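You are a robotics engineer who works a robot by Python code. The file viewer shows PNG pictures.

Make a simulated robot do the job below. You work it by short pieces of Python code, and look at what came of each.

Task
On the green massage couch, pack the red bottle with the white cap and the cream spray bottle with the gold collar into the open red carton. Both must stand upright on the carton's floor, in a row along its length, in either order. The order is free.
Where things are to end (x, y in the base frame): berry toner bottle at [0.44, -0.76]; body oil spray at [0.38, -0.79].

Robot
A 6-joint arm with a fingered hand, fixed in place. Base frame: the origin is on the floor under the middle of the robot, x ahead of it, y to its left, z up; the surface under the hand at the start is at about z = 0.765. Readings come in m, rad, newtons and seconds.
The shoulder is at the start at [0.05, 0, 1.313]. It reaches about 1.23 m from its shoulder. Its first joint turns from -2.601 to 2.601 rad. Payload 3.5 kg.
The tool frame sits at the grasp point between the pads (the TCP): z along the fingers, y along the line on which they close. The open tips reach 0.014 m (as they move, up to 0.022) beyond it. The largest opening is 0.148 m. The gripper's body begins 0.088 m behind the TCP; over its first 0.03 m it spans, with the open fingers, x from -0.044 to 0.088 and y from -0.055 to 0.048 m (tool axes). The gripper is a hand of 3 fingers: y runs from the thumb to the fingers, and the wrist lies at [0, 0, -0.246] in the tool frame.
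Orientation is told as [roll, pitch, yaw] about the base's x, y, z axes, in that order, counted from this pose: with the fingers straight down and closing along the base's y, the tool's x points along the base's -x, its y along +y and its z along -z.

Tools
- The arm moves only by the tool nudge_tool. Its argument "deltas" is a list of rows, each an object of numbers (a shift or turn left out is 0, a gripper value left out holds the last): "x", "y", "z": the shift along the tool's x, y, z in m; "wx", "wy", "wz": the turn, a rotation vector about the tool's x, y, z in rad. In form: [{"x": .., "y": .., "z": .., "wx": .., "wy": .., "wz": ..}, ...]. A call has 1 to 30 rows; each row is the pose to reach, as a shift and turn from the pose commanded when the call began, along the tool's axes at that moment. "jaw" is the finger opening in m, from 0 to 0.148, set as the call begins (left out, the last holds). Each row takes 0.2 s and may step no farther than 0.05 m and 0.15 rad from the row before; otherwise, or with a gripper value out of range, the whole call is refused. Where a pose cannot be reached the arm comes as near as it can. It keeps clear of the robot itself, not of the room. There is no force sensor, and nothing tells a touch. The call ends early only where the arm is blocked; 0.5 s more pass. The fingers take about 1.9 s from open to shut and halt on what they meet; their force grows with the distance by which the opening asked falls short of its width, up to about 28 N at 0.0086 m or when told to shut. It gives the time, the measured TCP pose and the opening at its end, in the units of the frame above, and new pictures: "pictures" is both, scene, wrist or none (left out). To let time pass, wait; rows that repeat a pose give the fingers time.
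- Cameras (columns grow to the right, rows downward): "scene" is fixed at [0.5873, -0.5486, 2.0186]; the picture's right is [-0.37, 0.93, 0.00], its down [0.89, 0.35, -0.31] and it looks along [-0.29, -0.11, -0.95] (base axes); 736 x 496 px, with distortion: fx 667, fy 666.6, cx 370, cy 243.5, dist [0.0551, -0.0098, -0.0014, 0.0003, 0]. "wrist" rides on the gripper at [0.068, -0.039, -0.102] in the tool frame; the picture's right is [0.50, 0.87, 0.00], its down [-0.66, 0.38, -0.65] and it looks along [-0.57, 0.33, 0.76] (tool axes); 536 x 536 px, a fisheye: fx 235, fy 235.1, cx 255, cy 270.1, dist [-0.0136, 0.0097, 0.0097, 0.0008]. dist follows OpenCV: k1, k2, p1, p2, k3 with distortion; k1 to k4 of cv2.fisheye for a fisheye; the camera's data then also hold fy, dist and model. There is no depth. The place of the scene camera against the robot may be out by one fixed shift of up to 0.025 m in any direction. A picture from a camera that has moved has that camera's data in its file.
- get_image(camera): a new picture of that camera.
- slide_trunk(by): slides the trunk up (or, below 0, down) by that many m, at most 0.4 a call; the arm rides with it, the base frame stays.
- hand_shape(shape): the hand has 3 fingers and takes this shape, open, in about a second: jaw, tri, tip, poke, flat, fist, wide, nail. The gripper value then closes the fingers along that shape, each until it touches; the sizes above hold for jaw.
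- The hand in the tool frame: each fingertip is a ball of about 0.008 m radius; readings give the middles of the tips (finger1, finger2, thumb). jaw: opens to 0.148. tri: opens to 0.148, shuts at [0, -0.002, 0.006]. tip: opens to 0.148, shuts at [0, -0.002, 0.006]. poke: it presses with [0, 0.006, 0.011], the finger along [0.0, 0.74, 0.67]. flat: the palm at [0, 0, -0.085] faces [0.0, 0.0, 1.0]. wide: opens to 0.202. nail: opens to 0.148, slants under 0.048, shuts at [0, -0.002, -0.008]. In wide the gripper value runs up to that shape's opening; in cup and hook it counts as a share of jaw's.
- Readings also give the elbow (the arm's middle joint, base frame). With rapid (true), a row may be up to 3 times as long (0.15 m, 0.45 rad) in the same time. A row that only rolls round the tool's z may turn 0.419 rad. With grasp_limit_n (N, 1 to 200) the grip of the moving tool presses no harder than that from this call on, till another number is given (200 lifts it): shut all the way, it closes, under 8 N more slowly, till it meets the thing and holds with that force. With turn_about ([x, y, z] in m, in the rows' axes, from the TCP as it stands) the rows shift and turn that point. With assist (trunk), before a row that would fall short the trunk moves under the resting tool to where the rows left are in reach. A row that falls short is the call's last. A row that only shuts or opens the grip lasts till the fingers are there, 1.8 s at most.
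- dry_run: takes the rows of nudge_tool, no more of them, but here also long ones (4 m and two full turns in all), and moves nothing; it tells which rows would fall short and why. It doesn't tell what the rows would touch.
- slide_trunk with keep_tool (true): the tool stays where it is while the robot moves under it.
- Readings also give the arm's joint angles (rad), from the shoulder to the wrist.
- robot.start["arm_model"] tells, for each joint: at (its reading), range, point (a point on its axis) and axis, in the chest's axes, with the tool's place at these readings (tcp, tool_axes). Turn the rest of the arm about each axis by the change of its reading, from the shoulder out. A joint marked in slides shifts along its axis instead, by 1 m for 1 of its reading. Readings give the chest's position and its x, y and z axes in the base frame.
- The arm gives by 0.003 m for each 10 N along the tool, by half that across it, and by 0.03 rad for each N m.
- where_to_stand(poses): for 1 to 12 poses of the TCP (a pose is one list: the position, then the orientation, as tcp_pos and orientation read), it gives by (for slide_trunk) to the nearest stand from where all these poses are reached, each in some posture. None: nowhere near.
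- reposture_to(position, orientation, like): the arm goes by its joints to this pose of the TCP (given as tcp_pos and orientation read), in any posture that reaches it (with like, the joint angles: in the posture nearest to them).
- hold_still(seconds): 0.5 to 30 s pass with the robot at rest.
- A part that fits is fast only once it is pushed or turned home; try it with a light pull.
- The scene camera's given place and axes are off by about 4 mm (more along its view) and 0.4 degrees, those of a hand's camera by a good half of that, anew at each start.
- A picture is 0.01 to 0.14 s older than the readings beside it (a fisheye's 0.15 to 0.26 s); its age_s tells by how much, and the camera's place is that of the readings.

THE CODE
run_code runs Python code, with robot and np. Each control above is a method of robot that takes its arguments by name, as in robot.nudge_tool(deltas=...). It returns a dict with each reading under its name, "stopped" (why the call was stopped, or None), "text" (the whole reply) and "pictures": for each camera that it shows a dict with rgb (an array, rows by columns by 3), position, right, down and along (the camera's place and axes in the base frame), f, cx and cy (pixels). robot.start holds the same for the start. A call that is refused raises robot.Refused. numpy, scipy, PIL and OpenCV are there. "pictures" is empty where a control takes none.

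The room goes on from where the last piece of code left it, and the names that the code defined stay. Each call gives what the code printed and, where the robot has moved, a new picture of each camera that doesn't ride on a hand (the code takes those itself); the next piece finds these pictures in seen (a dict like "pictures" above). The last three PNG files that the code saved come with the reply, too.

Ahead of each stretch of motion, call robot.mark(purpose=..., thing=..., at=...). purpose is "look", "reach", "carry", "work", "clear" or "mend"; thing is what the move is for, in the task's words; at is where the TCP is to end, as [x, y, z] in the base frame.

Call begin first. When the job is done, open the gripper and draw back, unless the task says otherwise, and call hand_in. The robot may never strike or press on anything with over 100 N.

Request:
begin()

```text
The code runs in /workdir/runs/start0.
time: 0.0
tcp_pos: [0.2342, -0.4907, 1.0679]
orientation: [0.0, 0.001, 0.001]
gripper_width: 0.1479
shape: jaw
fingertips: [[0.0703, 0.041, 0.0059], [-0.071, 0.0414, 0.0064], [0.0001, -0.0818, 0.0058]]
joint angles: [1.213, 0.0, 0.042, 0.042, 0.0, -1.571, -2.784]
elbow: [0.1986, -0.3977, 1.3153]
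trunk travel left (down, up): [-0.828, 0.142]
chest position: [0.0004, 0.0011, 1.3136]
chest axes: [[1.0, 0.0, 0.0001], [0.0, 1.0, 0.0], [-0.0001, 0.0, 1.0]]
at 0 s; pictures: scene
```

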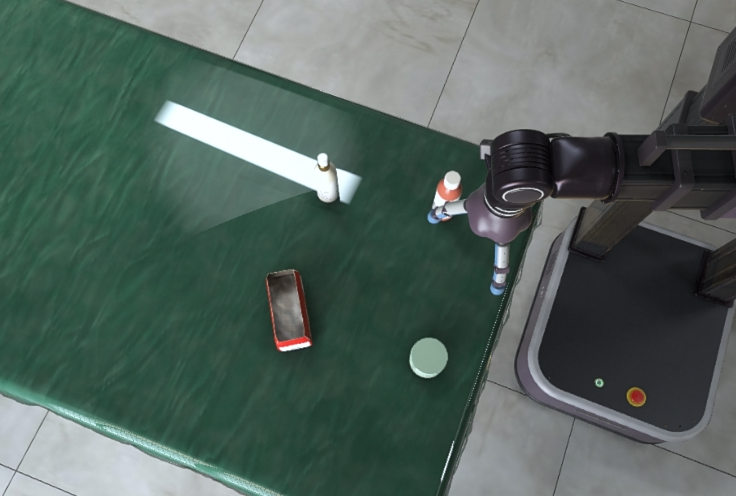

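```python
import numpy as np, cv2
from PIL import Image
s=robot.start
print(s.keys())
for k,v in s.items():
    if k not in('pictures',): print(k,v)
for k,v in s['pictures'].items():
    print(k,{a:b for a,b in v.items() if a!='rgb'})
sc=robot.get_image(camera='scene')
wr=robot.get_image(camera='wrist')
print(wr['text'])
W=wr['pictures']['wrist']; S=sc['pictures']['scene']
print({a:b for a,b in W.items() if a!='rgb'})
Image.fromarray(W['rgb']).resize((1072,1072),Image.LANCZOS).save('w0.png')
Image.fromarray(S['rgb'][130:400,230:530]).resize((1200,1080),Image.LANCZOS).save('s0.png')
```

```text
dict_keys(['stopped', 'text', 'time', 'tcp_pos', 'orientation', 'gripper_width', 'shape', 'fingertips', 'joint angles', 'elbow', 'trunk travel left (down, up)', 'chest position', 'chest axes', 'pictures', 'arm_model'])
stopped None
text time: 0.0
tcp_pos: [0.2342, -0.4907, 1.0679]
orientation: [0.0, 0.001, 0.001]
gripper_width: 0.1479
shape: jaw
fingertips: [[0.0703, 0.041, 0.0059], [-0.071, 0.0414, 0.0064], [0.0001, -0.0818, 0.0058]]
joint angles: [1.213, 0.0, 0.042, 0.042, 0.0, -1.571, -2.784]
elbow: [0.1986, -0.3977, 1.3153]
trunk travel left (down, up): [-0.828, 0.142]
chest position: [0.0004, 0.0011, 1.3136]
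chest axes: [[1.0, 0.0, 0.0001], [0.0, 1.0, 0.0], [-0.0001, 0.0, 1.0]]
time 0.0
tcp_pos [0.2342, -0.4907, 1.0679]
orientation [0.0, 0.001, 0.001]
gripper_width 0.1479
shape jaw
fingertips [[0.0703, 0.041, 0.0059], [-0.071, 0.0414, 0.0064], [0.0001, -0.0818, 0.0058]]
joint angles [1.213, 0.0, 0.042, 0.042, 0.0, -1.571, -2.784]
elbow [0.1986, -0.3977, 1.3153]
trunk travel left (down, up) [-0.828, 0.142]
chest position [0.0004, 0.0011, 1.3136]
chest axes [[1.0, 0.0, 0.0001], [0.0, 1.0, 0.0], [-0.0001, 0.0, 1.0]]
arm_model {'at': [1.213, 0.0, 0.04119, 0.04119, -0.00017, -1.5708, -2.7838], 'range': [[-2.56563, 2.56563], [0.0, 0.0], [0.0, 0.27925], [0.0, 0.27925], [-2.86234, 2.86234], [-2.00713, 2.00713], [-3.00197, 3.00197]], 'point': [[0.0501, 0.0, -0.1099], [0.0501, 0.0, 0.0001], [0.1766, -0.3383, 0.0001], [0.1981, -0.3957, 0.0001], [0.1981, -0.3957, 0.0001], [0.2331, -0.4894, 0.0001], [0.2331, -0.4894, -0.0649]], 'axis': [[-0.0001, 0.0, -1.0], [0.0, 0.0, 0.0], [0.3502, -0.9367, 0.0], [0.3502, -0.9367, 0.0], [0.3502, -0.9367, 0.0], [-0.9367, -0.3502, 0.0002], [-0.0002, 0.0, -1.0]], 'slides': [False, False, True, True, False, False, False], 'tcp': [0.233, -0.4894, -0.2456], 'tool_axes': [[-1.0, 0.0, 0.0002], [0.0, 1.0, 0.0], [-0.0002, 0.0, -1.0]]}
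scene {'position': array([ 0.5873, -0.5486,  2.0186]), 'right': array([-0.3656,  0.9308,  0.    ]), 'down': array([ 0.8851,  0.3476, -0.3096]), 'along': array([-0.2882, -0.1132, -0.9509]), 'f': 667.0, 'cx': 370.0, 'cy': 243.5, 'fy': 666.6, 'dist': array([ 0.0551, -0.0098, -0.0014,  0.0003,  0.    ]), 'model': 'radial', 'age_s': 0.037}
wrist {'position': array([ 0.1653, -0.5276,  1.1692]), 'right': array([-5.010e-01,  8.654e-01,  6.000e-04]), 'down': array([0.6556, 0.3791, 0.653 ]), 'along': array([ 0.5649,  0.3276, -0.7574]), 'f': 235.0, 'cx': 255.0, 'cy': 270.1, 'fy': 235.1, 'dist': array([-0.0136,  0.0097,  0.0097,  0.0008]), 'model': 'fisheye', 'age_s': 0.19}
taken
{'position': array([ 0.1653, -0.5276,  1.1692]), 'right': array([-5.010e-01,  8.654e-01,  6.000e-04]), 'down': array([0.6556, 0.3791, 0.653 ]), 'along': array([ 0.5649,  0.3276, -0.7574]), 'f': 235.0, 'cx': 255.0, 'cy': 270.1, 'fy': 235.1, 'dist': array([-0.0136,  0.0097,  0.0097,  0.0008]), 'model': 'fisheye', 'age_s': 0.19}
at 0 s; pictures: w0.png, s0.png
```

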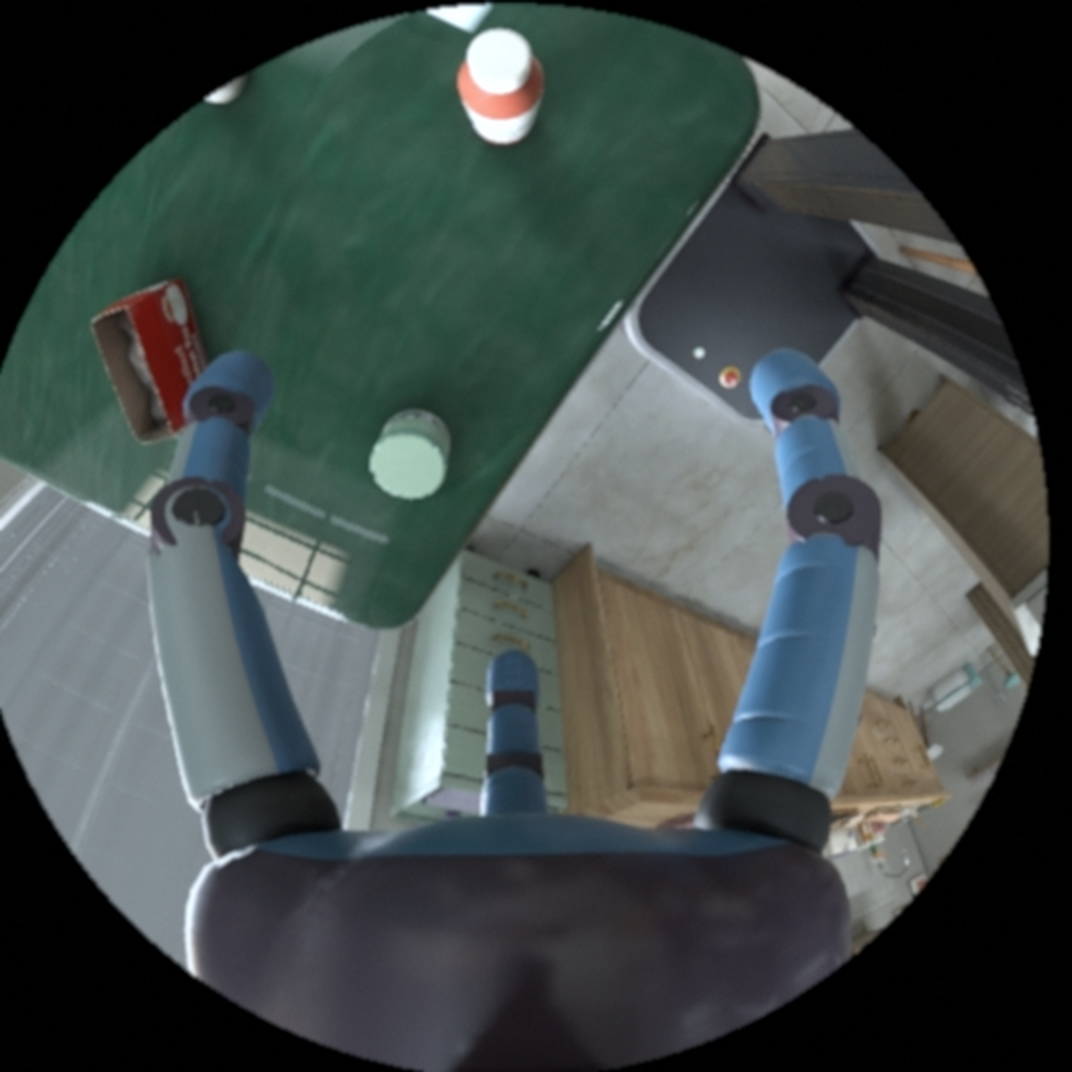

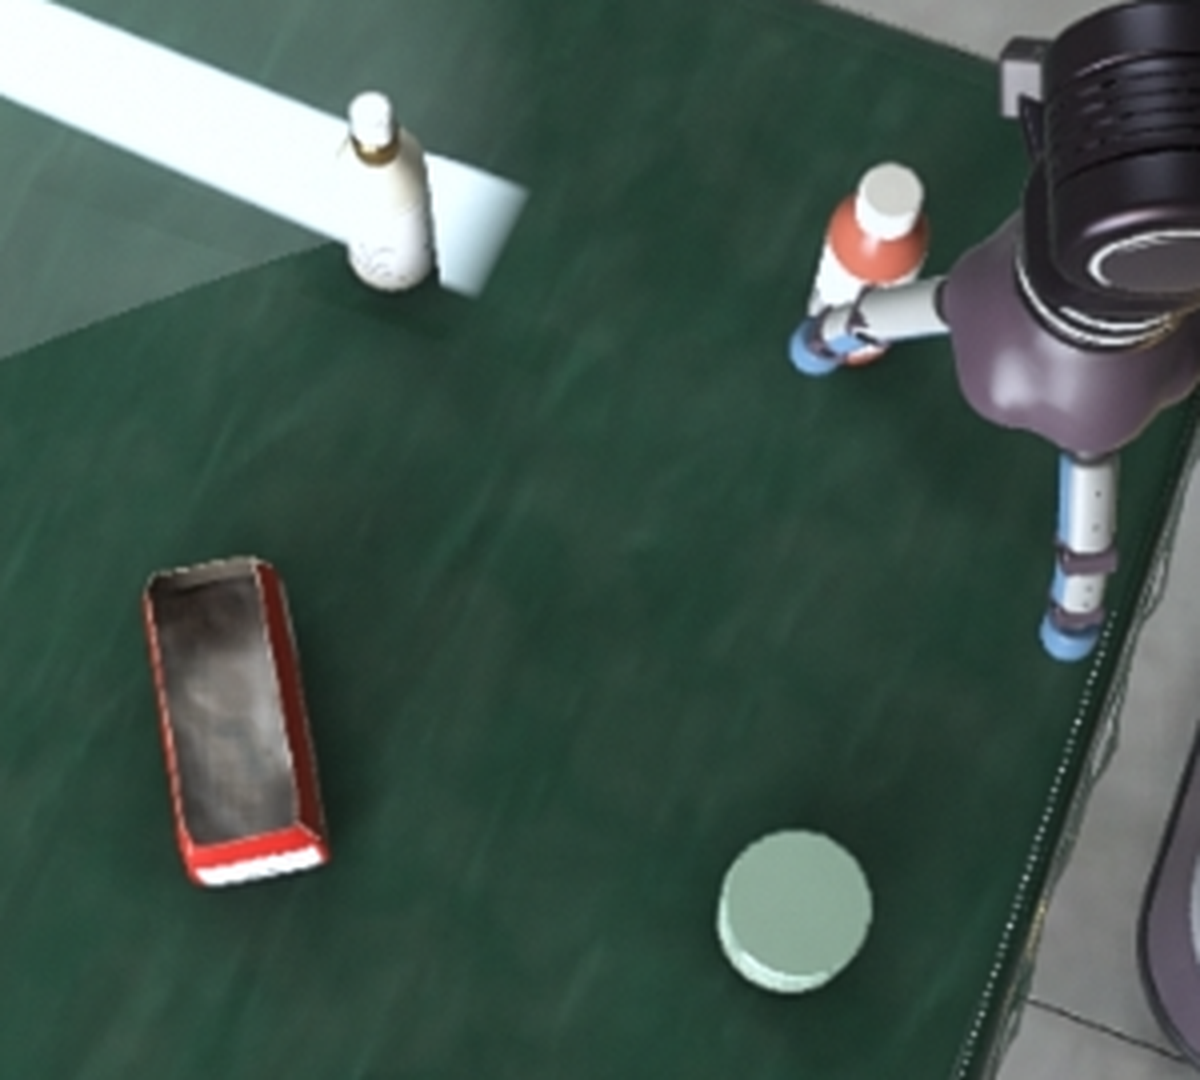

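```python
from scipy.spatial.transform import Rotation as Rot
from scipy.optimize import least_squares
np.set_printoptions(precision=4,suppress=True)
def Rc(P): 
    R=np.array([P['right'],P['down'],P['along']]).T
    u,_,vt=np.linalg.svd(R); return u@vt
def KK(P): return np.array([[P['f'],0,P['cx']],[0,P['fy'],P['cy']],[0,0,1.]])
def ray(P,uv):
    pt=np.array(uv,float).reshape(1,1,2)
    if P['model']=='fisheye':
        x=(uv[0]-P['cx'])/P['f']; y=(uv[1]-P['cy'])/P['fy']; td=np.hypot(x,y); k=P['dist']; t=td
        for _ in range(30): t=td/(1+k[0]*t**2+k[1]*t**4+k[2]*t**6+k[3]*t**8)
        d=np.array([np.sin(t)*x/td,np.sin(t)*y/td,np.cos(t)])
    else:
        n=cv2.undistortPoints(pt,KK(P),P['dist'])[0,0]; d=np.array([n[0],n[1],1])
    d=Rc(P)@d; return d/np.linalg.norm(d)
def proj(P,X,off=0):
    X=np.atleast_2d(X); c=(X-P['position']-off)@Rc(P)
    if P['model']=='fisheye':
        r=np.hypot(c[:,0],c[:,1]); t=np.arctan2(r,c[:,2]); k=P['dist']
        td=t*(1+k[0]*t**2+k[1]*t**4+k[2]*t**6+k[3]*t**8)
        return np.stack([P['cx']+P['f']*td*c[:,0]/r,P['cy']+P['fy']*td*c[:,1]/r],1)
    return cv2.projectPoints(c,np.zeros(3),np.zeros(3),KK(P),P['dist'])[0][:,0]
def onz(P,uv,z,off=0):
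    d=ray(P,uv); o=P['position']+off; return o+d*(z-o[2])/d[2]
def tri(obs):
    A=np.zeros((3,3));b=np.zeros(3)
    for o,d in obs:
        M=np.eye(3)-np.outer(d,d);A+=M;b+=M@o
    X=np.linalg.solve(A,b); return X,[np.linalg.norm(np.cross(X-o,d)) for o,d in obs]
R0=np.diag([-1.,1,-1])
def Rt(o): return Rot.from_euler('xyz',o).as_matrix()@R0
def tips(r): return np.array(r['tcp_pos'])+np.array(r['fingertips'])@Rt(r['orientation']).T
print(tips(s)); print(proj(S,tips(s)))
def s0(u,v): return (230+(u+.5)/4-.5,130+(v+.5)/4-.5)
def w0(u,v): return ((u+.5)/2-.5,(v+.5)/2-.5)
print(s0(815,350),s0(1067,636))
print(proj(W,tips(s))*2)
for n,a,b in [('cap',s0(891,190),w0(499,56)),('jar',s0(797,901),w0(408,465)),('c1',s0(258,558),w0(127,307)),('c2',s0(147,580),w0(93,320)),('c3',s0(190,846),w0(140,441))]:
    print(n,tri([(S['position'],ray(S,a)),(W['position'],ray(W,b))]))
for n,a in [('spray base',s0(392,255)),('red base',s0(850,320))]:
    print(n,onz(S,a,.765))
def crop(P,x0,y0,x1,y1,k,name,pts=None):
    im=cv2.resize(P['rgb'][y0:y1,x0:x1],None,fx=k,fy=k,interpolation=cv2.INTER_CUBIC)
    if pts is not None:
        for u,v in pts: cv2.circle(im,(int(round((u-x0+.5)*k-.5)),int(round((v-y0+.5)*k-.5))),1,(255,255,0),-1)
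    Image.fromarray(im).save(name)
crop(S,245,255,335,365,10,'a.png')
crop(W,30,125,130,235,10,'b.png')
crop(S,300,140,520,305,6,'c.png',proj(S,tips(s)))
```

```text
[[ 0.1639 -0.4498  1.0621]
 [ 0.3052 -0.4492  1.0614]
 [ 0.2342 -0.5725  1.0621]]
[[531.9126 214.4179]
 [503.4652 298.7927]
 [440.3459 227.2358]]
(433.375, 217.125) (496.375, 288.625)
[[768.1491 383.0074]
 [504.3123 665.788 ]
 [234.7059 383.4213]]
cap (array([ 0.0926, -0.5801,  0.9221]), [np.float64(0.010126296861098614), np.float64(0.010126296861098637)])
jar (array([ 0.3833, -0.5087,  0.838 ]), [np.float64(0.008338077580492513), np.float64(0.008338077580492733)])
c1 (array([ 0.3364, -0.7893,  0.8541]), [np.float64(0.009770832140484903), np.float64(0.009770832140484619)])
c2 (array([ 0.3635, -0.833 ,  0.8487]), [np.float64(0.00999079352694672), np.float64(0.009990793526946776)])
c3 (array([ 0.4657, -0.7634,  0.8532]), [np.float64(0.01033083863121002), np.float64(0.01033083863120989)])
spray base [ 0.1394 -0.8167  0.765 ]
red base [ 0.0879 -0.5892  0.765 ]
at 0 s; pictures: a.png, b.png, c.png
```

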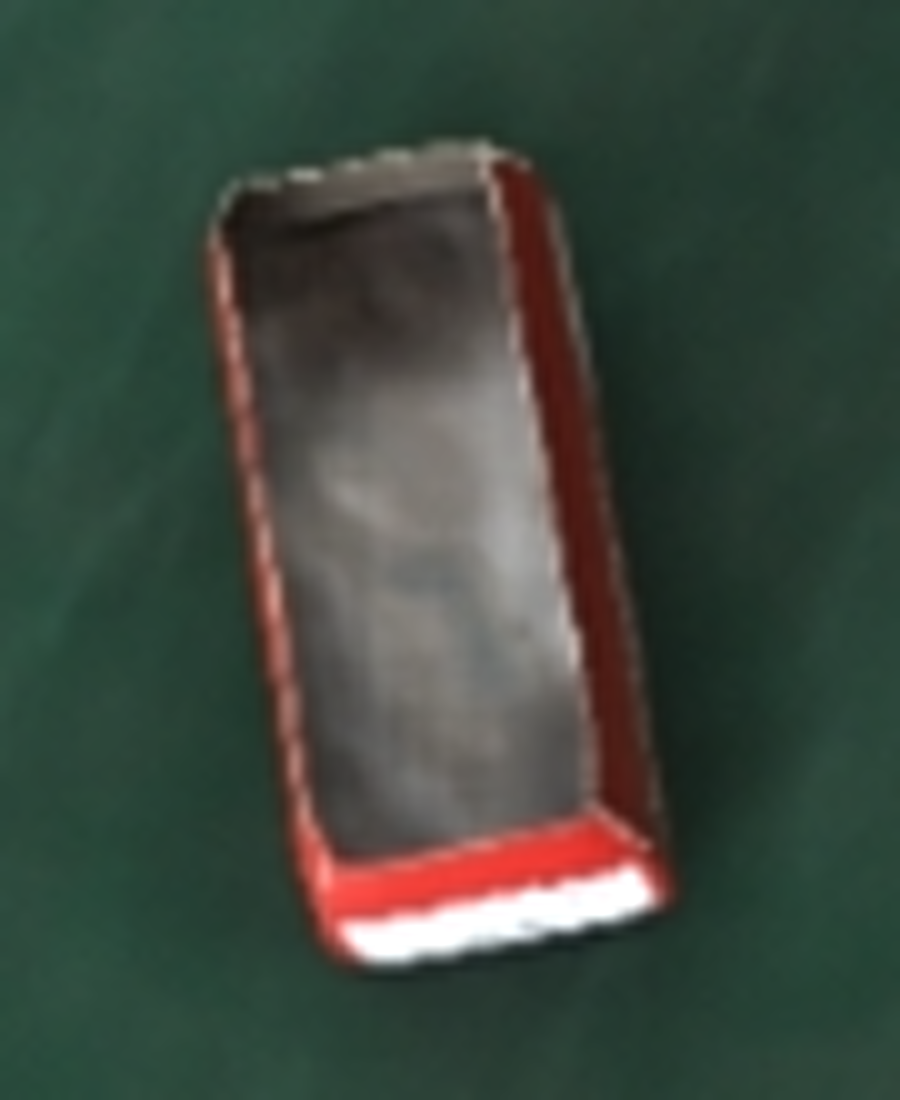

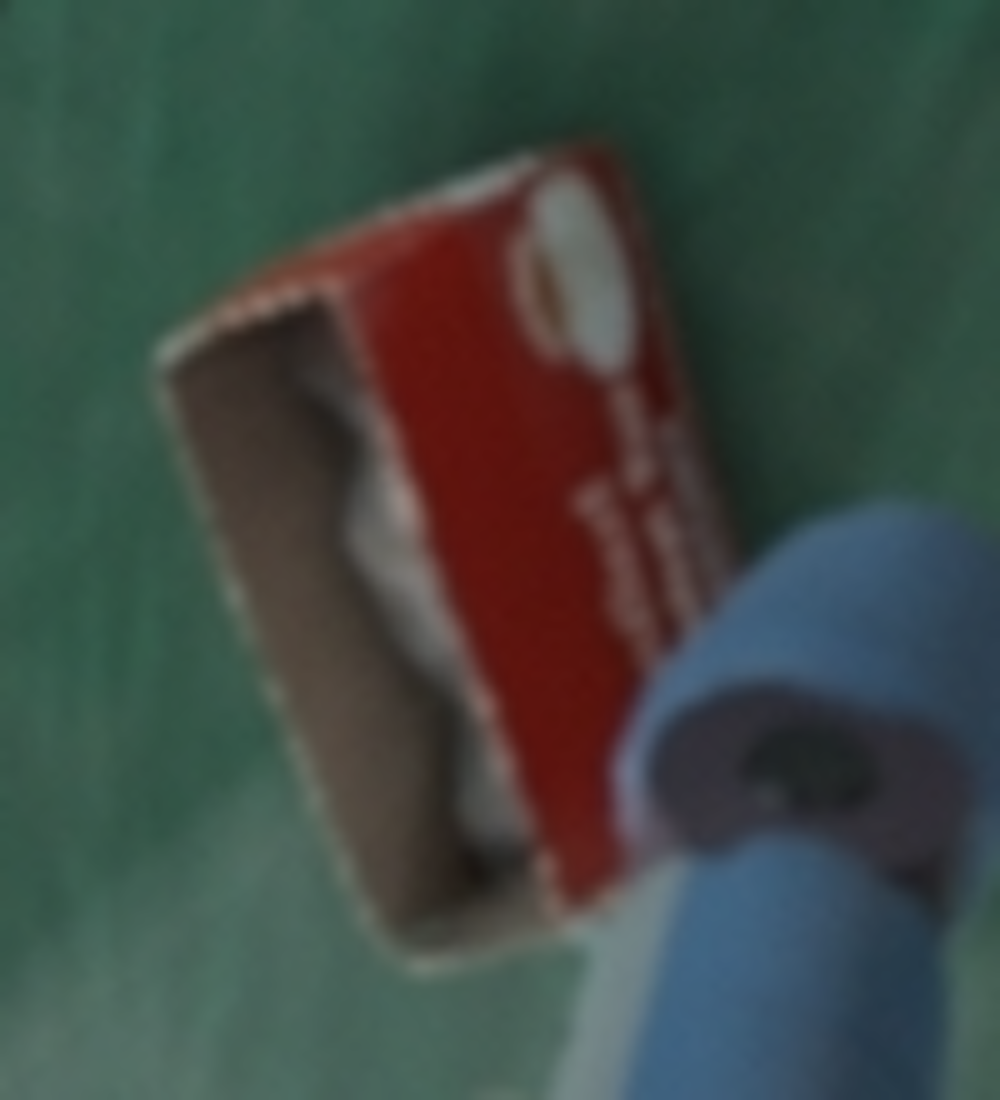

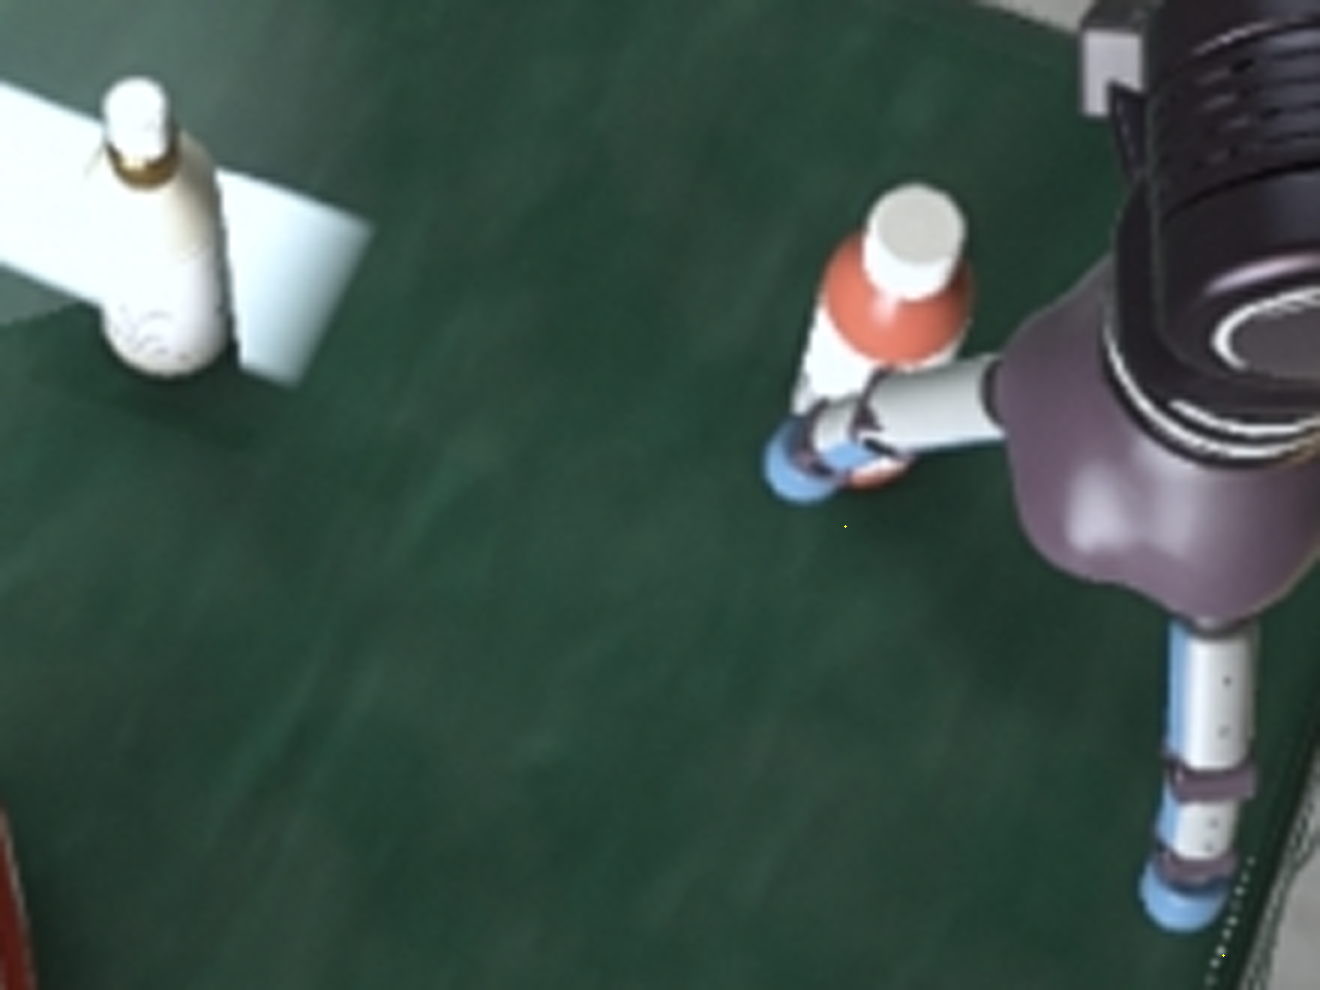

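```python
def cp(x0,y0,k): return lambda u,v:(x0+(u+.5)/k-.5,y0+(v+.5)/k-.5)
A=cp(245,255,10);B=cp(30,125,10);C=cp(300,140,6)
pairs={'cap':(C(916,225),w0(499,56)),'jar':(s0(797,901),w0(408,465)),
'c1':(A(487,150),B(335,285)),'c2':(A(215,200),B(160,362)),'c3':(A(322,872),B(405,975)),'c4':(A(595,806),B(562,925))}
T=tips(s)
def res(p):
    off=p[:3];r=[]
    r+=list(proj(S,T[2],off)[0]-C(806,462)); r+=list(proj(S,T[1],off)[0]-C(1183,888))
    for i,(k,(a,b)) in enumerate(pairs.items()):
        X=p[3+3*i:6+3*i]
        r+=list(proj(S,X,off)[0]-a); r+=list(proj(W,X)[0]-b)
    r+=list(off/0.015)
    return np.array(r)
p0=np.r_[0,0,0,np.concatenate([tri([(S['position'],ray(S,a)),(W['position'],ray(W,b))])[0] for a,b in pairs.values()])]
o=least_squares(res,p0); print(o.x[:3],o.fun); off=o.x[:3]
for i,k in enumerate(pairs): print(k,o.x[3+3*i:6+3*i])
print('spray base',onz(S,C(166,320),.765,off),'red base',onz(S,C(855,430),.765,off))
for z in (.9,.91,.92,.93): print(z,onz(S,C(135,103),z,off))
for n,a in [('a',A(540,160)),('b',A(678,900)),('c',A(335,965))]: print(n,onz(S,a,.765,off))
crop(W,205,0,295,90,10,'a.png')
crop(S,305,140,350,215,14,'b.png')
crop(S,420,160,475,235,14,'c.png')
```

```text
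[ 0.0098  0.0156 -0.0086] [-0.5563 -0.4979 -0.334  -0.0934  0.0685  0.1184 -0.0273 -0.0722  0.5645
  0.1653 -0.5471 -0.2294 -0.1323 -0.2291  0.1923  0.1763  0.0696  0.1311
 -0.116  -0.1026  0.4699  0.5332 -0.7176 -0.4431  0.0924  0.095  -0.1255
 -0.0783  0.6561  1.0418 -0.5728]
cap [ 0.0988 -0.5721  0.921 ]
jar [ 0.3926 -0.5002  0.8233]
c1 [ 0.3422 -0.7821  0.851 ]
c2 [ 0.3689 -0.8234  0.8501]
c3 [ 0.4734 -0.755   0.8514]
c4 [ 0.4451 -0.7162  0.852 ]
spray base [ 0.1516 -0.8003  0.765 ] red base [ 0.1044 -0.5722  0.765 ]
0.9 [ 0.1377 -0.8074  0.9   ]
0.91 [ 0.1418 -0.8049  0.91  ]
0.92 [ 0.146  -0.8024  0.92  ]
0.93 [ 0.1501 -0.8     0.93  ]
a [ 0.3217 -0.7898  0.765 ]
b [ 0.4442 -0.7088  0.765 ]
c [ 0.4786 -0.7635  0.765 ]
at 0 s; pictures: a.png, b.png, c.png
```

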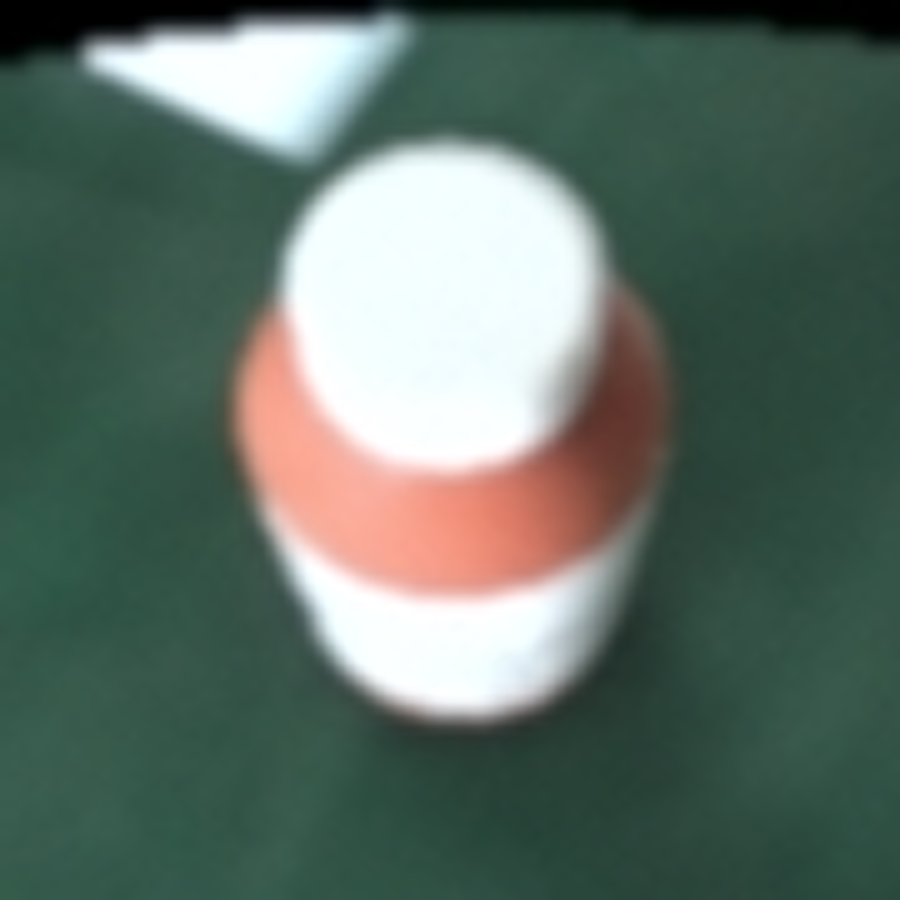

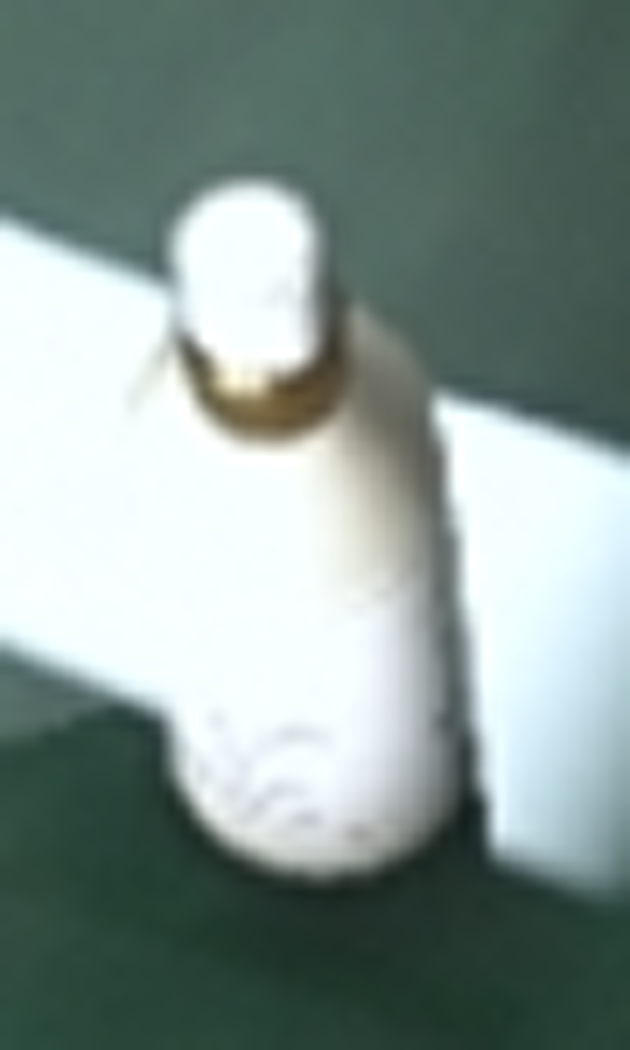

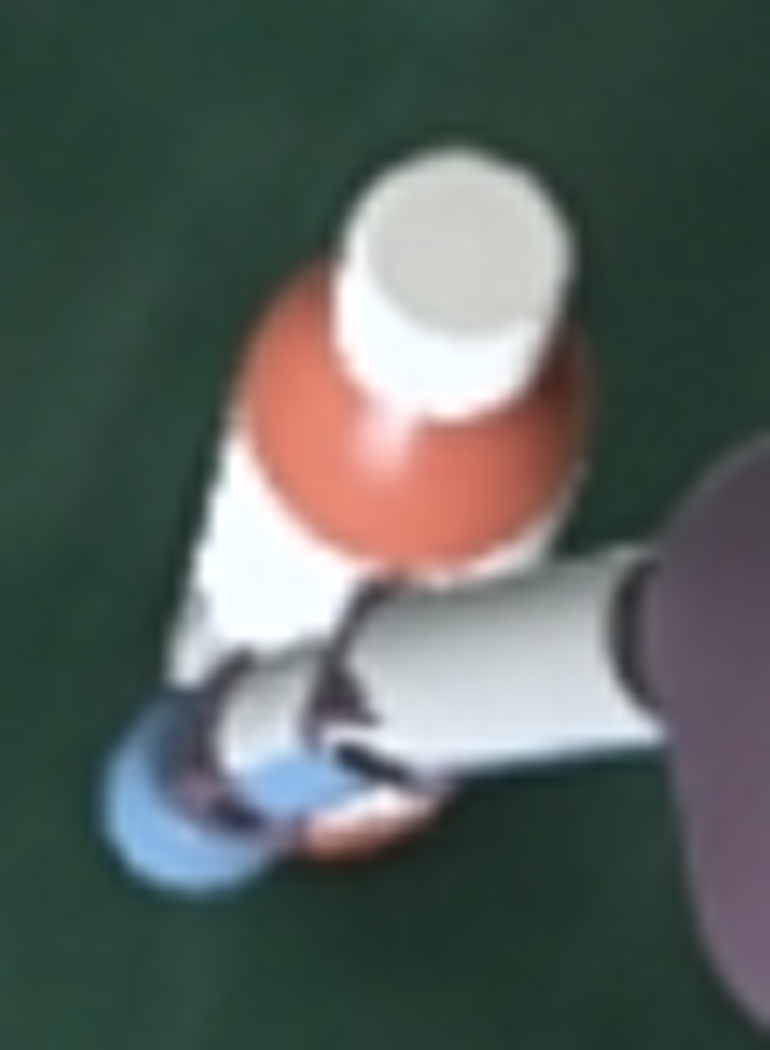

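```python
cmd={'p':np.array(s['tcp_pos']),'R':Rt([0,0,0])}
def row(p,R,ref=None):
    ref=ref or cmd
    d=ref['R'].T@(np.array(p)-ref['p']); w=Rot.from_matrix(ref['R'].T@R).as_rotvec()
    return dict(zip(['x','y','z','wx','wy','wz'],map(float,np.r_[d,w])))
for pts in ([[.1,-.572,1.068],[.1,-.572,1.04],[.1,-.572,1.0],[.1,-.572,.95],[.1,-.572,.87]],):
    r=robot.dry_run(deltas=[row(p,Rt([0,0,-.2])) for p in pts]); print(r['text'])
print(robot.where_to_stand(poses=[[.1,-.572,.87,0,0,-.2]])['text'])
print(robot.where_to_stand(poses=[[.1,-.572,.87,0,0,-.2],[.44,-.76,.98,0,0,.05]])['text'])
```

```text
would fall short: row 2, 3, 4, 5 (row 2: the arm can't take that pose from this posture; short by 0.028 m and 0.0 rad; no clear posture reaches the last pose from here; with assist the robot looks for a place from which the rows are in reach)
fingertips at the last pose, as now bent (base frame): [[0.037, -0.516, 0.864], [0.176, -0.545, 0.864], [0.082, -0.651, 0.864]]
by: None
by: None
at 0 s; pictures: scene
```

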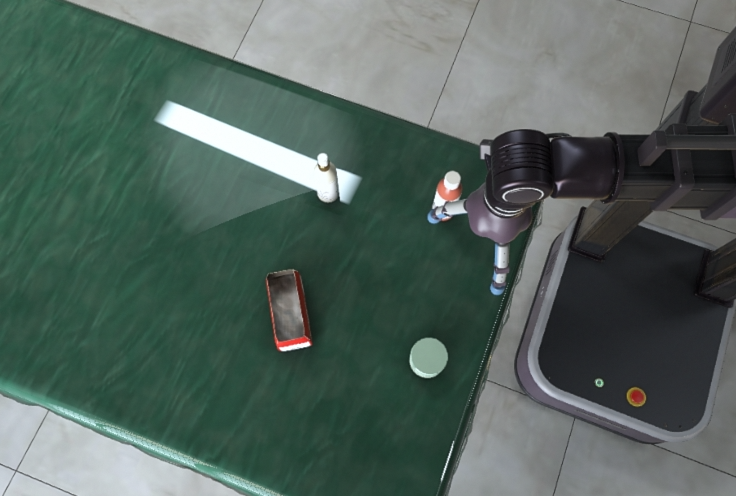

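```python
z=cmd['p'][2]
for p,y in [([.1,-.572,z],-.2),([.1,-.572,z-.005],-.2),([.1,-.572,z+.01],-.2),([.44,-.76,z],.05),([.15,-.8,z],-1.0),([.38,-.79,z],-1.0)]:
    r=robot.dry_run(deltas=[row(p,Rt([0,0,y]))]); print(p,y,r['text'].split('\n')[0])
for zz in (.87,.88,.9,.918,.968,1.0,z): print(zz,robot.where_to_stand(poses=[[.1,-.572,zz,0,0,-.2]])['text'])
```

```text
[0.1, -0.572, np.float64(1.0679)] -0.2 every row is in reach
[0.1, -0.572, np.float64(1.0629000000000002)] -0.2 would fall short: row 1 (row 1: the arm can't take that pose from this posture; short by 0.079 m and 0.105 rad; no clear posture reaches the last pose from here; with assist the robot looks for a place from which the rows are in reach)
[0.1, -0.572, np.float64(1.0779)] -0.2 would fall short: row 1 (row 1: the arm can't take that pose from this posture; short by 0.128 m and 0.175 rad; no clear posture reaches the last pose from here; with assist the robot looks for a place from which the rows are in reach)
[0.44, -0.76, np.float64(1.0679)] 0.05 every row is in reach
[0.15, -0.8, np.float64(1.0679)] -1.0 every row is in reach
[0.38, -0.79, np.float64(1.0679)] -1.0 every row is in reach
0.87 by: None
0.88 by: None
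0.9 by: None
0.918 by: None
0.968 by: -0.1
1.0 by: None
1.0679 by: 0.0
at 0 s; pictures: scene
```

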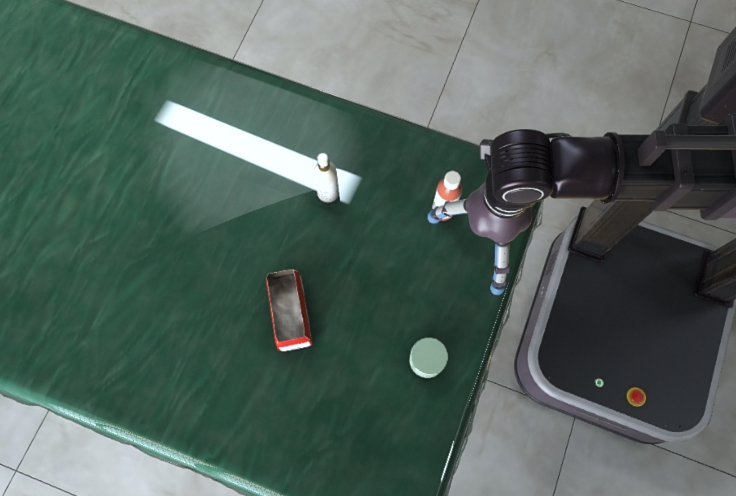

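```python
cmd={'p':np.array(s['tcp_pos']),'R':Rt([0,0,0]),'yaw':0.0}
log=[]
def show(r): print({k:r[k] for k in ('stopped','time','tcp_pos','orientation','gripper_width','joint angles')})
def level(xy,yaw,jaw=None,vmax=0.04,wmax=0.12,nmin=2,pics='none',**kw):
    p0=cmd['p'].copy(); y0=cmd['yaw']; p1=np.array([xy[0],xy[1],p0[2]])
    n=max(nmin,int(np.ceil(1.5*np.linalg.norm(p1-p0)/vmax)),int(np.ceil(1.5*abs(yaw-y0)/wmax)))
    rows=[]
    for i in range(1,n+1):
        t=i/n; a=3*t*t-2*t**3
        rows.append(row(p0+a*(p1-p0),Rt([0,0,y0+a*(yaw-y0)])))
    if jaw is not None: kw['jaw']=jaw
    r=robot.nudge_tool(deltas=rows,pictures=pics,**kw)
    cmd.update(p=p1,R=Rt([0,0,yaw]),yaw=yaw); show(r); log.append(r); return r
def trunk(by):
    r=robot.slide_trunk(by=float(by)); cmd['p']=cmd['p']+[0,0,by]; show(r); log.append(r); return r
def wp(): return robot.get_image(camera='wrist')['pictures']['wrist']
def sp(): return robot.get_image(camera='scene')['pictures']['scene']
robot.mark(purpose='reach',thing='red bottle with the white cap',at=[0.100,-0.572,0.873])
r=level([0.100,-0.572],-0.2,jaw=0.09)
print(r['fingertips'])
W1=wp(); S1=sp()
Image.fromarray(W1['rgb']).resize((1072,1072),Image.LANCZOS).save('w.png')
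```

```text
{'stopped': None, 'time': 1.9, 'tcp_pos': [0.0966, -0.5712, 1.0677], 'orientation': [0.004, -0.004, -0.201], 'gripper_width': 0.091, 'joint angles': [1.487, 0.0, 0.066, 0.066, 0.003, -1.573, -2.857]}
[[0.0457, 0.0261, 0.0057], [-0.0457, 0.0265, 0.0053], [-0.0006, -0.0531, 0.0053]]
at 2 s; pictures: scene, w.png
```

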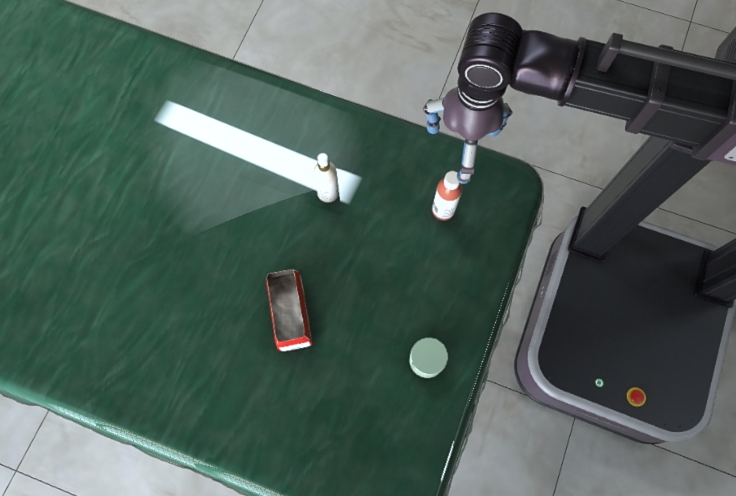

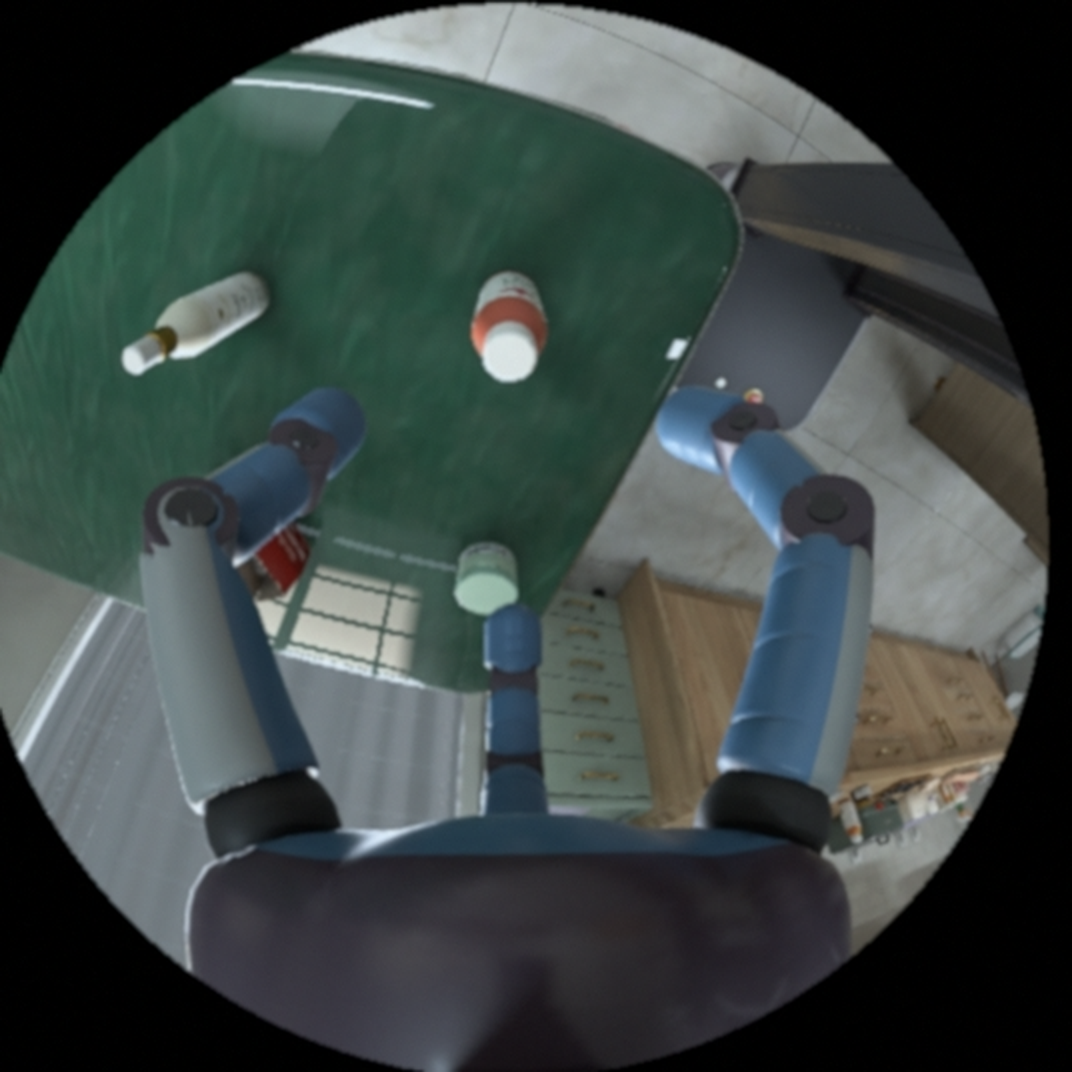

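```python
print({a:b for a,b in W1.items() if a!='rgb'})
g=robot.get_image(camera='wrist'); print(g.keys())
crop(W1,220,120,290,200,12,'a.png')
crop(W1,50,125,145,200,11,'b.png')
crop(S1,420,160,475,235,14,'c.png')
```

```text
{'position': array([ 0.0241, -0.5963,  1.1693]), 'right': array([-0.3168,  0.9484,  0.0016]), 'down': array([0.7152, 0.2378, 0.6572]), 'along': array([ 0.623 ,  0.2093, -0.7537]), 'f': 235.0, 'cx': 255.0, 'cy': 270.1, 'fy': 235.1, 'dist': array([-0.0136,  0.0097,  0.0097,  0.0008]), 'model': 'fisheye', 'age_s': 0.199}
dict_keys(['stopped', 'text', 'taken', 'pictures'])
at 2 s; pictures: a.png, b.png, c.png
```

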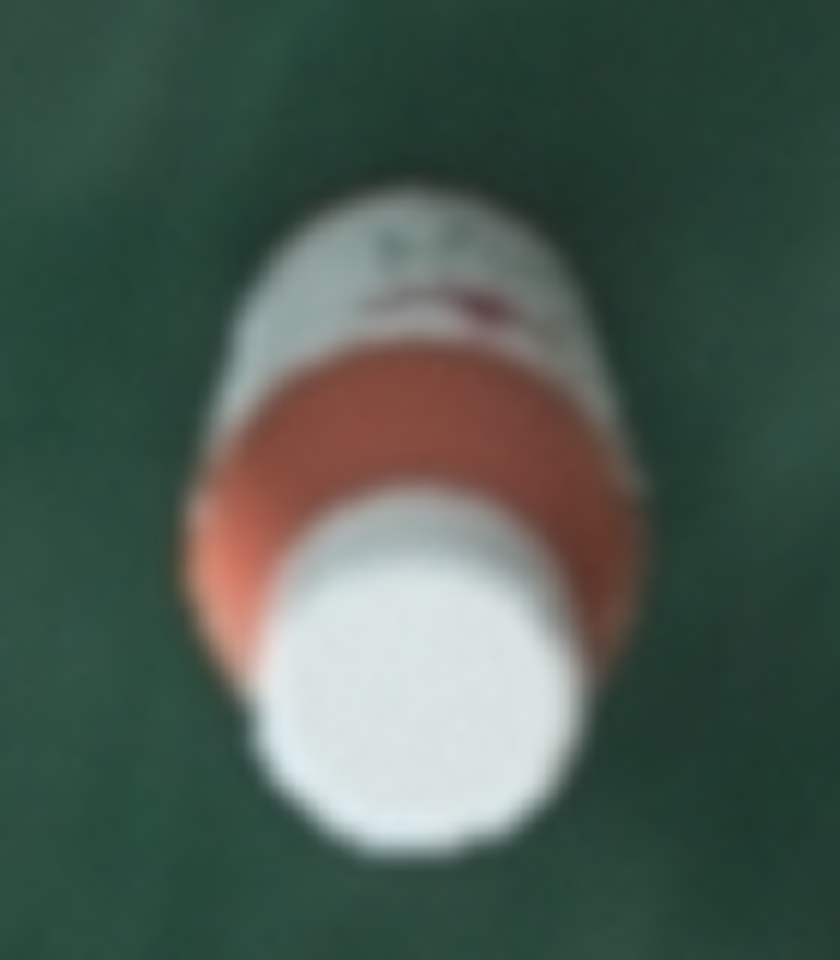

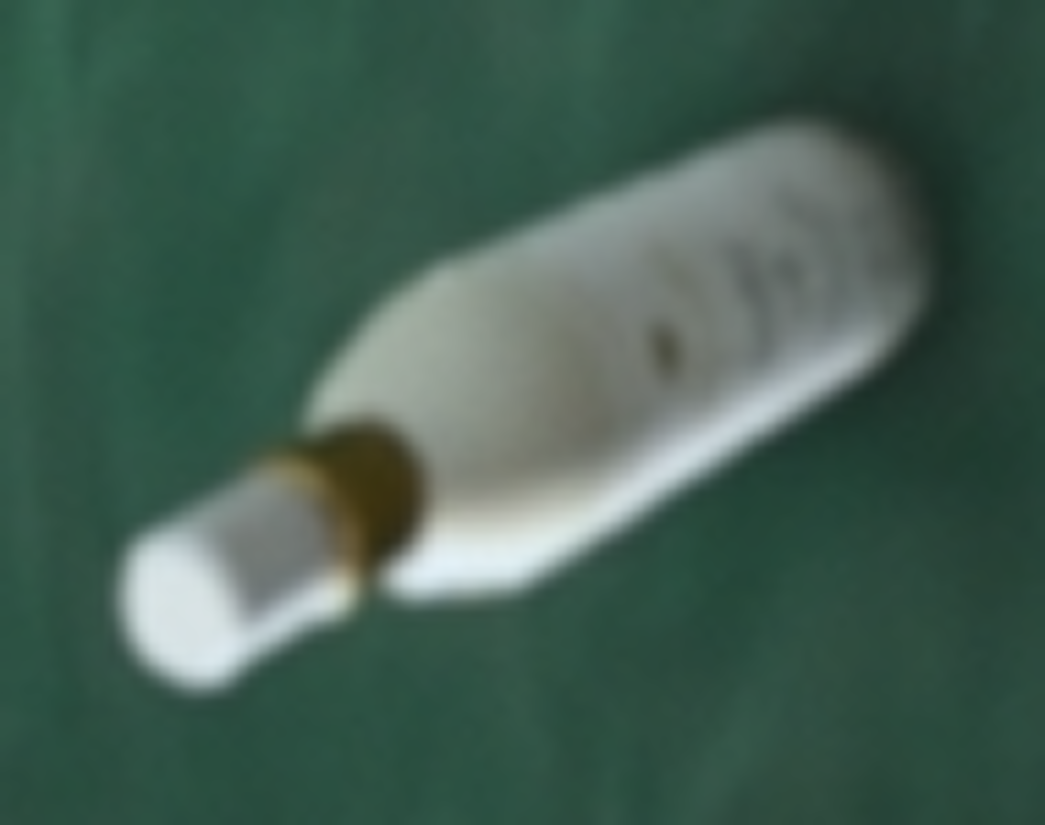

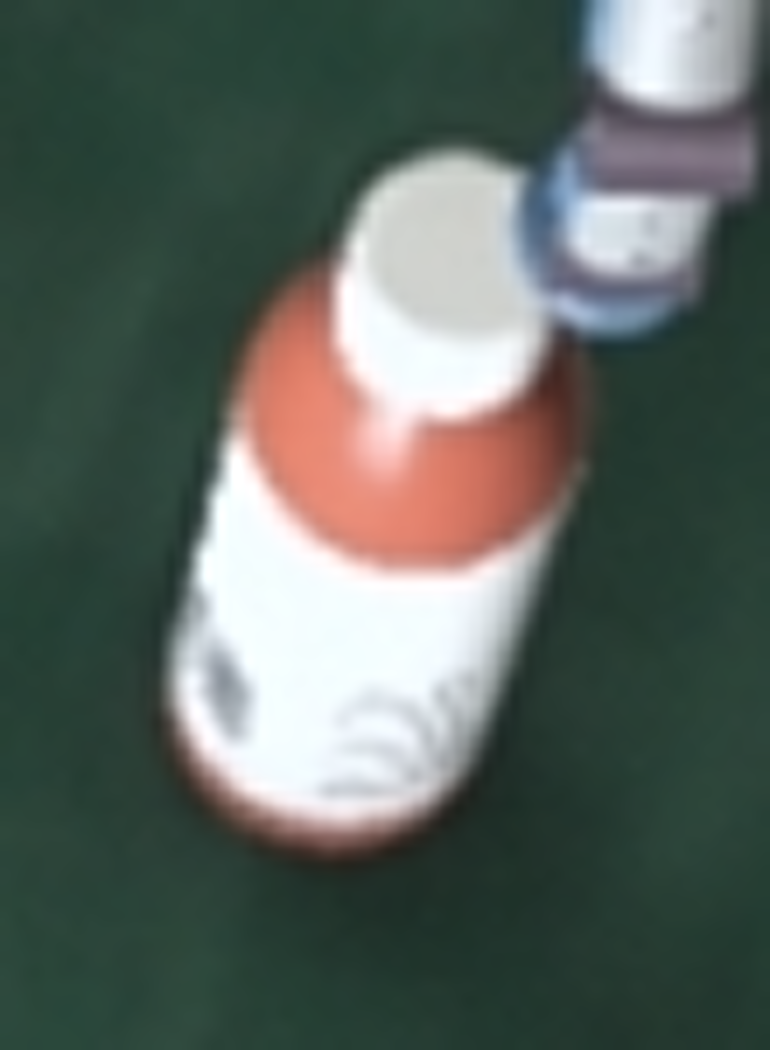

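```python
a0=cp(205,0,10); a1=cp(220,120,12); b1=cp(50,125,11); c1=cp(420,160,14); sb=cp(305,140,14)
def circ(P,pts,c,z,rad,off=0):
    # pixel-ish residual of points to horizontal circle
    out=[]
    th=np.linspace(0,2*np.pi,720); Q=proj(P,np.c_[c[0]+rad*np.cos(th),c[1]+rad*np.sin(th),np.full(720,z)],off)
    for uv in pts:
        X=onz(P,uv,z,off); sg=np.hypot(*(X[:2]-c))-rad
        sc_=np.ptp(Q,axis=0).mean()/(2*rad); out.append(sg*sc_)
    return out
def side(P,pts,c,rad,off=0):
    out=[]
    for uv in pts:
        d=ray(P,uv); o=P['position']+off; n=np.array([-d[1],d[0]]);n/=np.linalg.norm(n)
        dist=abs(n@(c-o[:2])); rng=np.linalg.norm(c-o[:2])/np.hypot(d[0],d[1])
        out.append((dist-rad)/rng*P['f'])
    return out
def f(p):
    c=p[:2]; zt,rc,zl,rb,zb=p[2:7]; of=p[7:10]; r=[]
    r+=circ(W,[a0(*q) for q in [(283,280),(320,190),(445,138),(560,185),(607,270)]],c,zt,rc)
    r+=circ(W1,[a1(*q) for q in [(252,710),(290,800),(415,857),(540,805),(585,705),(415,555)]],c,zt,rc)
    r+=circ(S,[c1(*q) for q in [(455,150),(572,250),(460,337),(360,200)]],c,zt,rc,of)
    r+=circ(W,[a0(*q) for q in [(450,597),(310,545),(600,545)]],c,zl,rb)
    r+=circ(W1,[a1(*q) for q in [(415,340),(260,410),(570,410)]],c,zl,rb)
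    r+=circ(S1,[c1(*q) for q in [(415,572),(280,505),(530,530)]],c,zl,rb,of)
    r+=circ(S1,[c1(*q) for q in [(320,860),(190,785),(440,815)]],c,zb,rb-.001,of)
    r+=circ(W,[a0(*q) for q in [(460,728)]],c,zb,rb-.001)
    r+=circ(W1,[a1(*q) for q in [(415,182)]],c,zb,rb-.001)
    r+=side(W,[a0(*q) for q in [(270,525),(310,620),(652,520),(618,620)]],c,rb)
    r+=side(W1,[a1(*q) for q in [(207,440),(232,340),(628,440),(598,340)]],c,rb)
    r+=side(S1,[c1(*q) for q in [(210,490),(175,630),(562,530),(500,700)]],c,rb,of)
    r+=list((of-off)/0.004)
    return np.array(r)
o=least_squares(f,np.r_[.1,-.572,.921,.0145,.87,.023,.767,off]); print(o.x,o.fun.std()); red=o.x.copy(); off1=o.x[7:]
print('cap 2 wrist',tri([(W['position'],ray(W,a0(445,280))),(W1['position'],ray(W1,a1(418,705)))]))
print('spray top',tri([(S['position']+off1,ray(S,sb(247,248))),(W1['position'],ray(W1,b1(185,608)))]))
def f2(p):
    c=p[:2]; rb,zb=p[2:4]; r=[]
    r+=side(W1,[b1(*q) for q in [(450,263),(600,195),(750,132),(540,578),(700,478),(860,375)]],c,rb)
    r+=side(S,[sb(*q) for q in [(445,450),(467,700),(167,720)]],c,rb,off1)
    r+=circ(S,[sb(*q) for q in [(315,882),(200,825),(430,835)]],c,zb,rb-.001,off1)
    r+=circ(W1,[b1(*q) for q in [(925,220),(870,145)]],c,zb,rb-.001)
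    return np.array(r)
o=least_squares(f2,[.15,-.8,.021,.767]); print(o.x,o.fun); spr=o.x.copy()
for q in [(440,268),(525,587),(400,590),(420,490),(345,510)]:
    d=ray(W1,b1(*q)); o_=W1['position']; t=((spr[:2]-o_[:2])@d[:2])/(d[:2]@d[:2]); print(q,o_+t*d)
```

```text
[ 0.1011 -0.5709  0.9305  0.0142  0.8826  0.0238  0.7647  0.0088  0.0164
 -0.0075] 0.42010259373015274
cap 2 wrist (array([ 0.1011, -0.5708,  0.9294]), [np.float64(7.602857582606326e-05), np.float64(7.602857582596154e-05)])
spray top (array([ 0.1504, -0.7994,  0.9358]), [np.float64(0.002133285881289153), np.float64(0.0021332858812888743)])
[ 0.1495 -0.8004  0.0228  0.7716] [ 0.3392  0.4676  0.5659 -0.5133 -0.031  -0.2709  0.2586 -0.2667 -1.2154
  1.1949  0.1927  1.1002 -0.9506 -0.8265]
(440, 268) [ 0.1285 -0.8106  0.8693]
(525, 587) [ 0.167  -0.7874  0.8812]
(400, 590) [ 0.1598 -0.7933  0.9025]
(420, 490) [ 0.1517 -0.799   0.8897]
(345, 510) [ 0.1492 -0.8006  0.9044]
at 2 s; pictures: none, as the robot has not moved
```

```python
R_s=Rt(s['orientation']); camT=R_s.T@(W['position']-np.array(s['tcp_pos'])); camR=R_s.T@Rc(W)
print(camT,camR)
def tcp_of(P):
    R=Rc(P)@camR.T; return P['position']-R@camT, Rot.from_matrix(R@R0.T).as_euler('xyz')
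print(tcp_of(W1),tcp_of(wp()))
r=trunk(-0.188)
W2=wp(); print(tcp_of(W2))
Image.fromarray(W2['rgb']).resize((1072,1072),Image.LANCZOS).save('w.png')
```

```text
[ 0.069  -0.0368 -0.1012] [[ 0.5002 -0.6554 -0.566 ]
 [ 0.8659  0.3785  0.327 ]
 [-0.0001 -0.6537  0.7568]]
(array([ 0.0995, -0.5737,  1.0684]), array([ 0.0036, -0.0033, -0.2014])) (array([ 0.0995, -0.5737,  1.0684]), array([ 0.0036, -0.0033, -0.2014]))
{'stopped': None, 'time': 4.5, 'tcp_pos': [0.0991, -0.5723, 0.8784], 'orientation': [0.002, -0.004, -0.201], 'gripper_width': 0.091, 'joint angles': [1.487, 0.0, 0.066, 0.066, 0.003, -1.573, -2.859]}
(array([ 0.1004, -0.5732,  0.8787]), array([ 0.0017, -0.0035, -0.2007]))
at 5 s; pictures: scene, w.png
```

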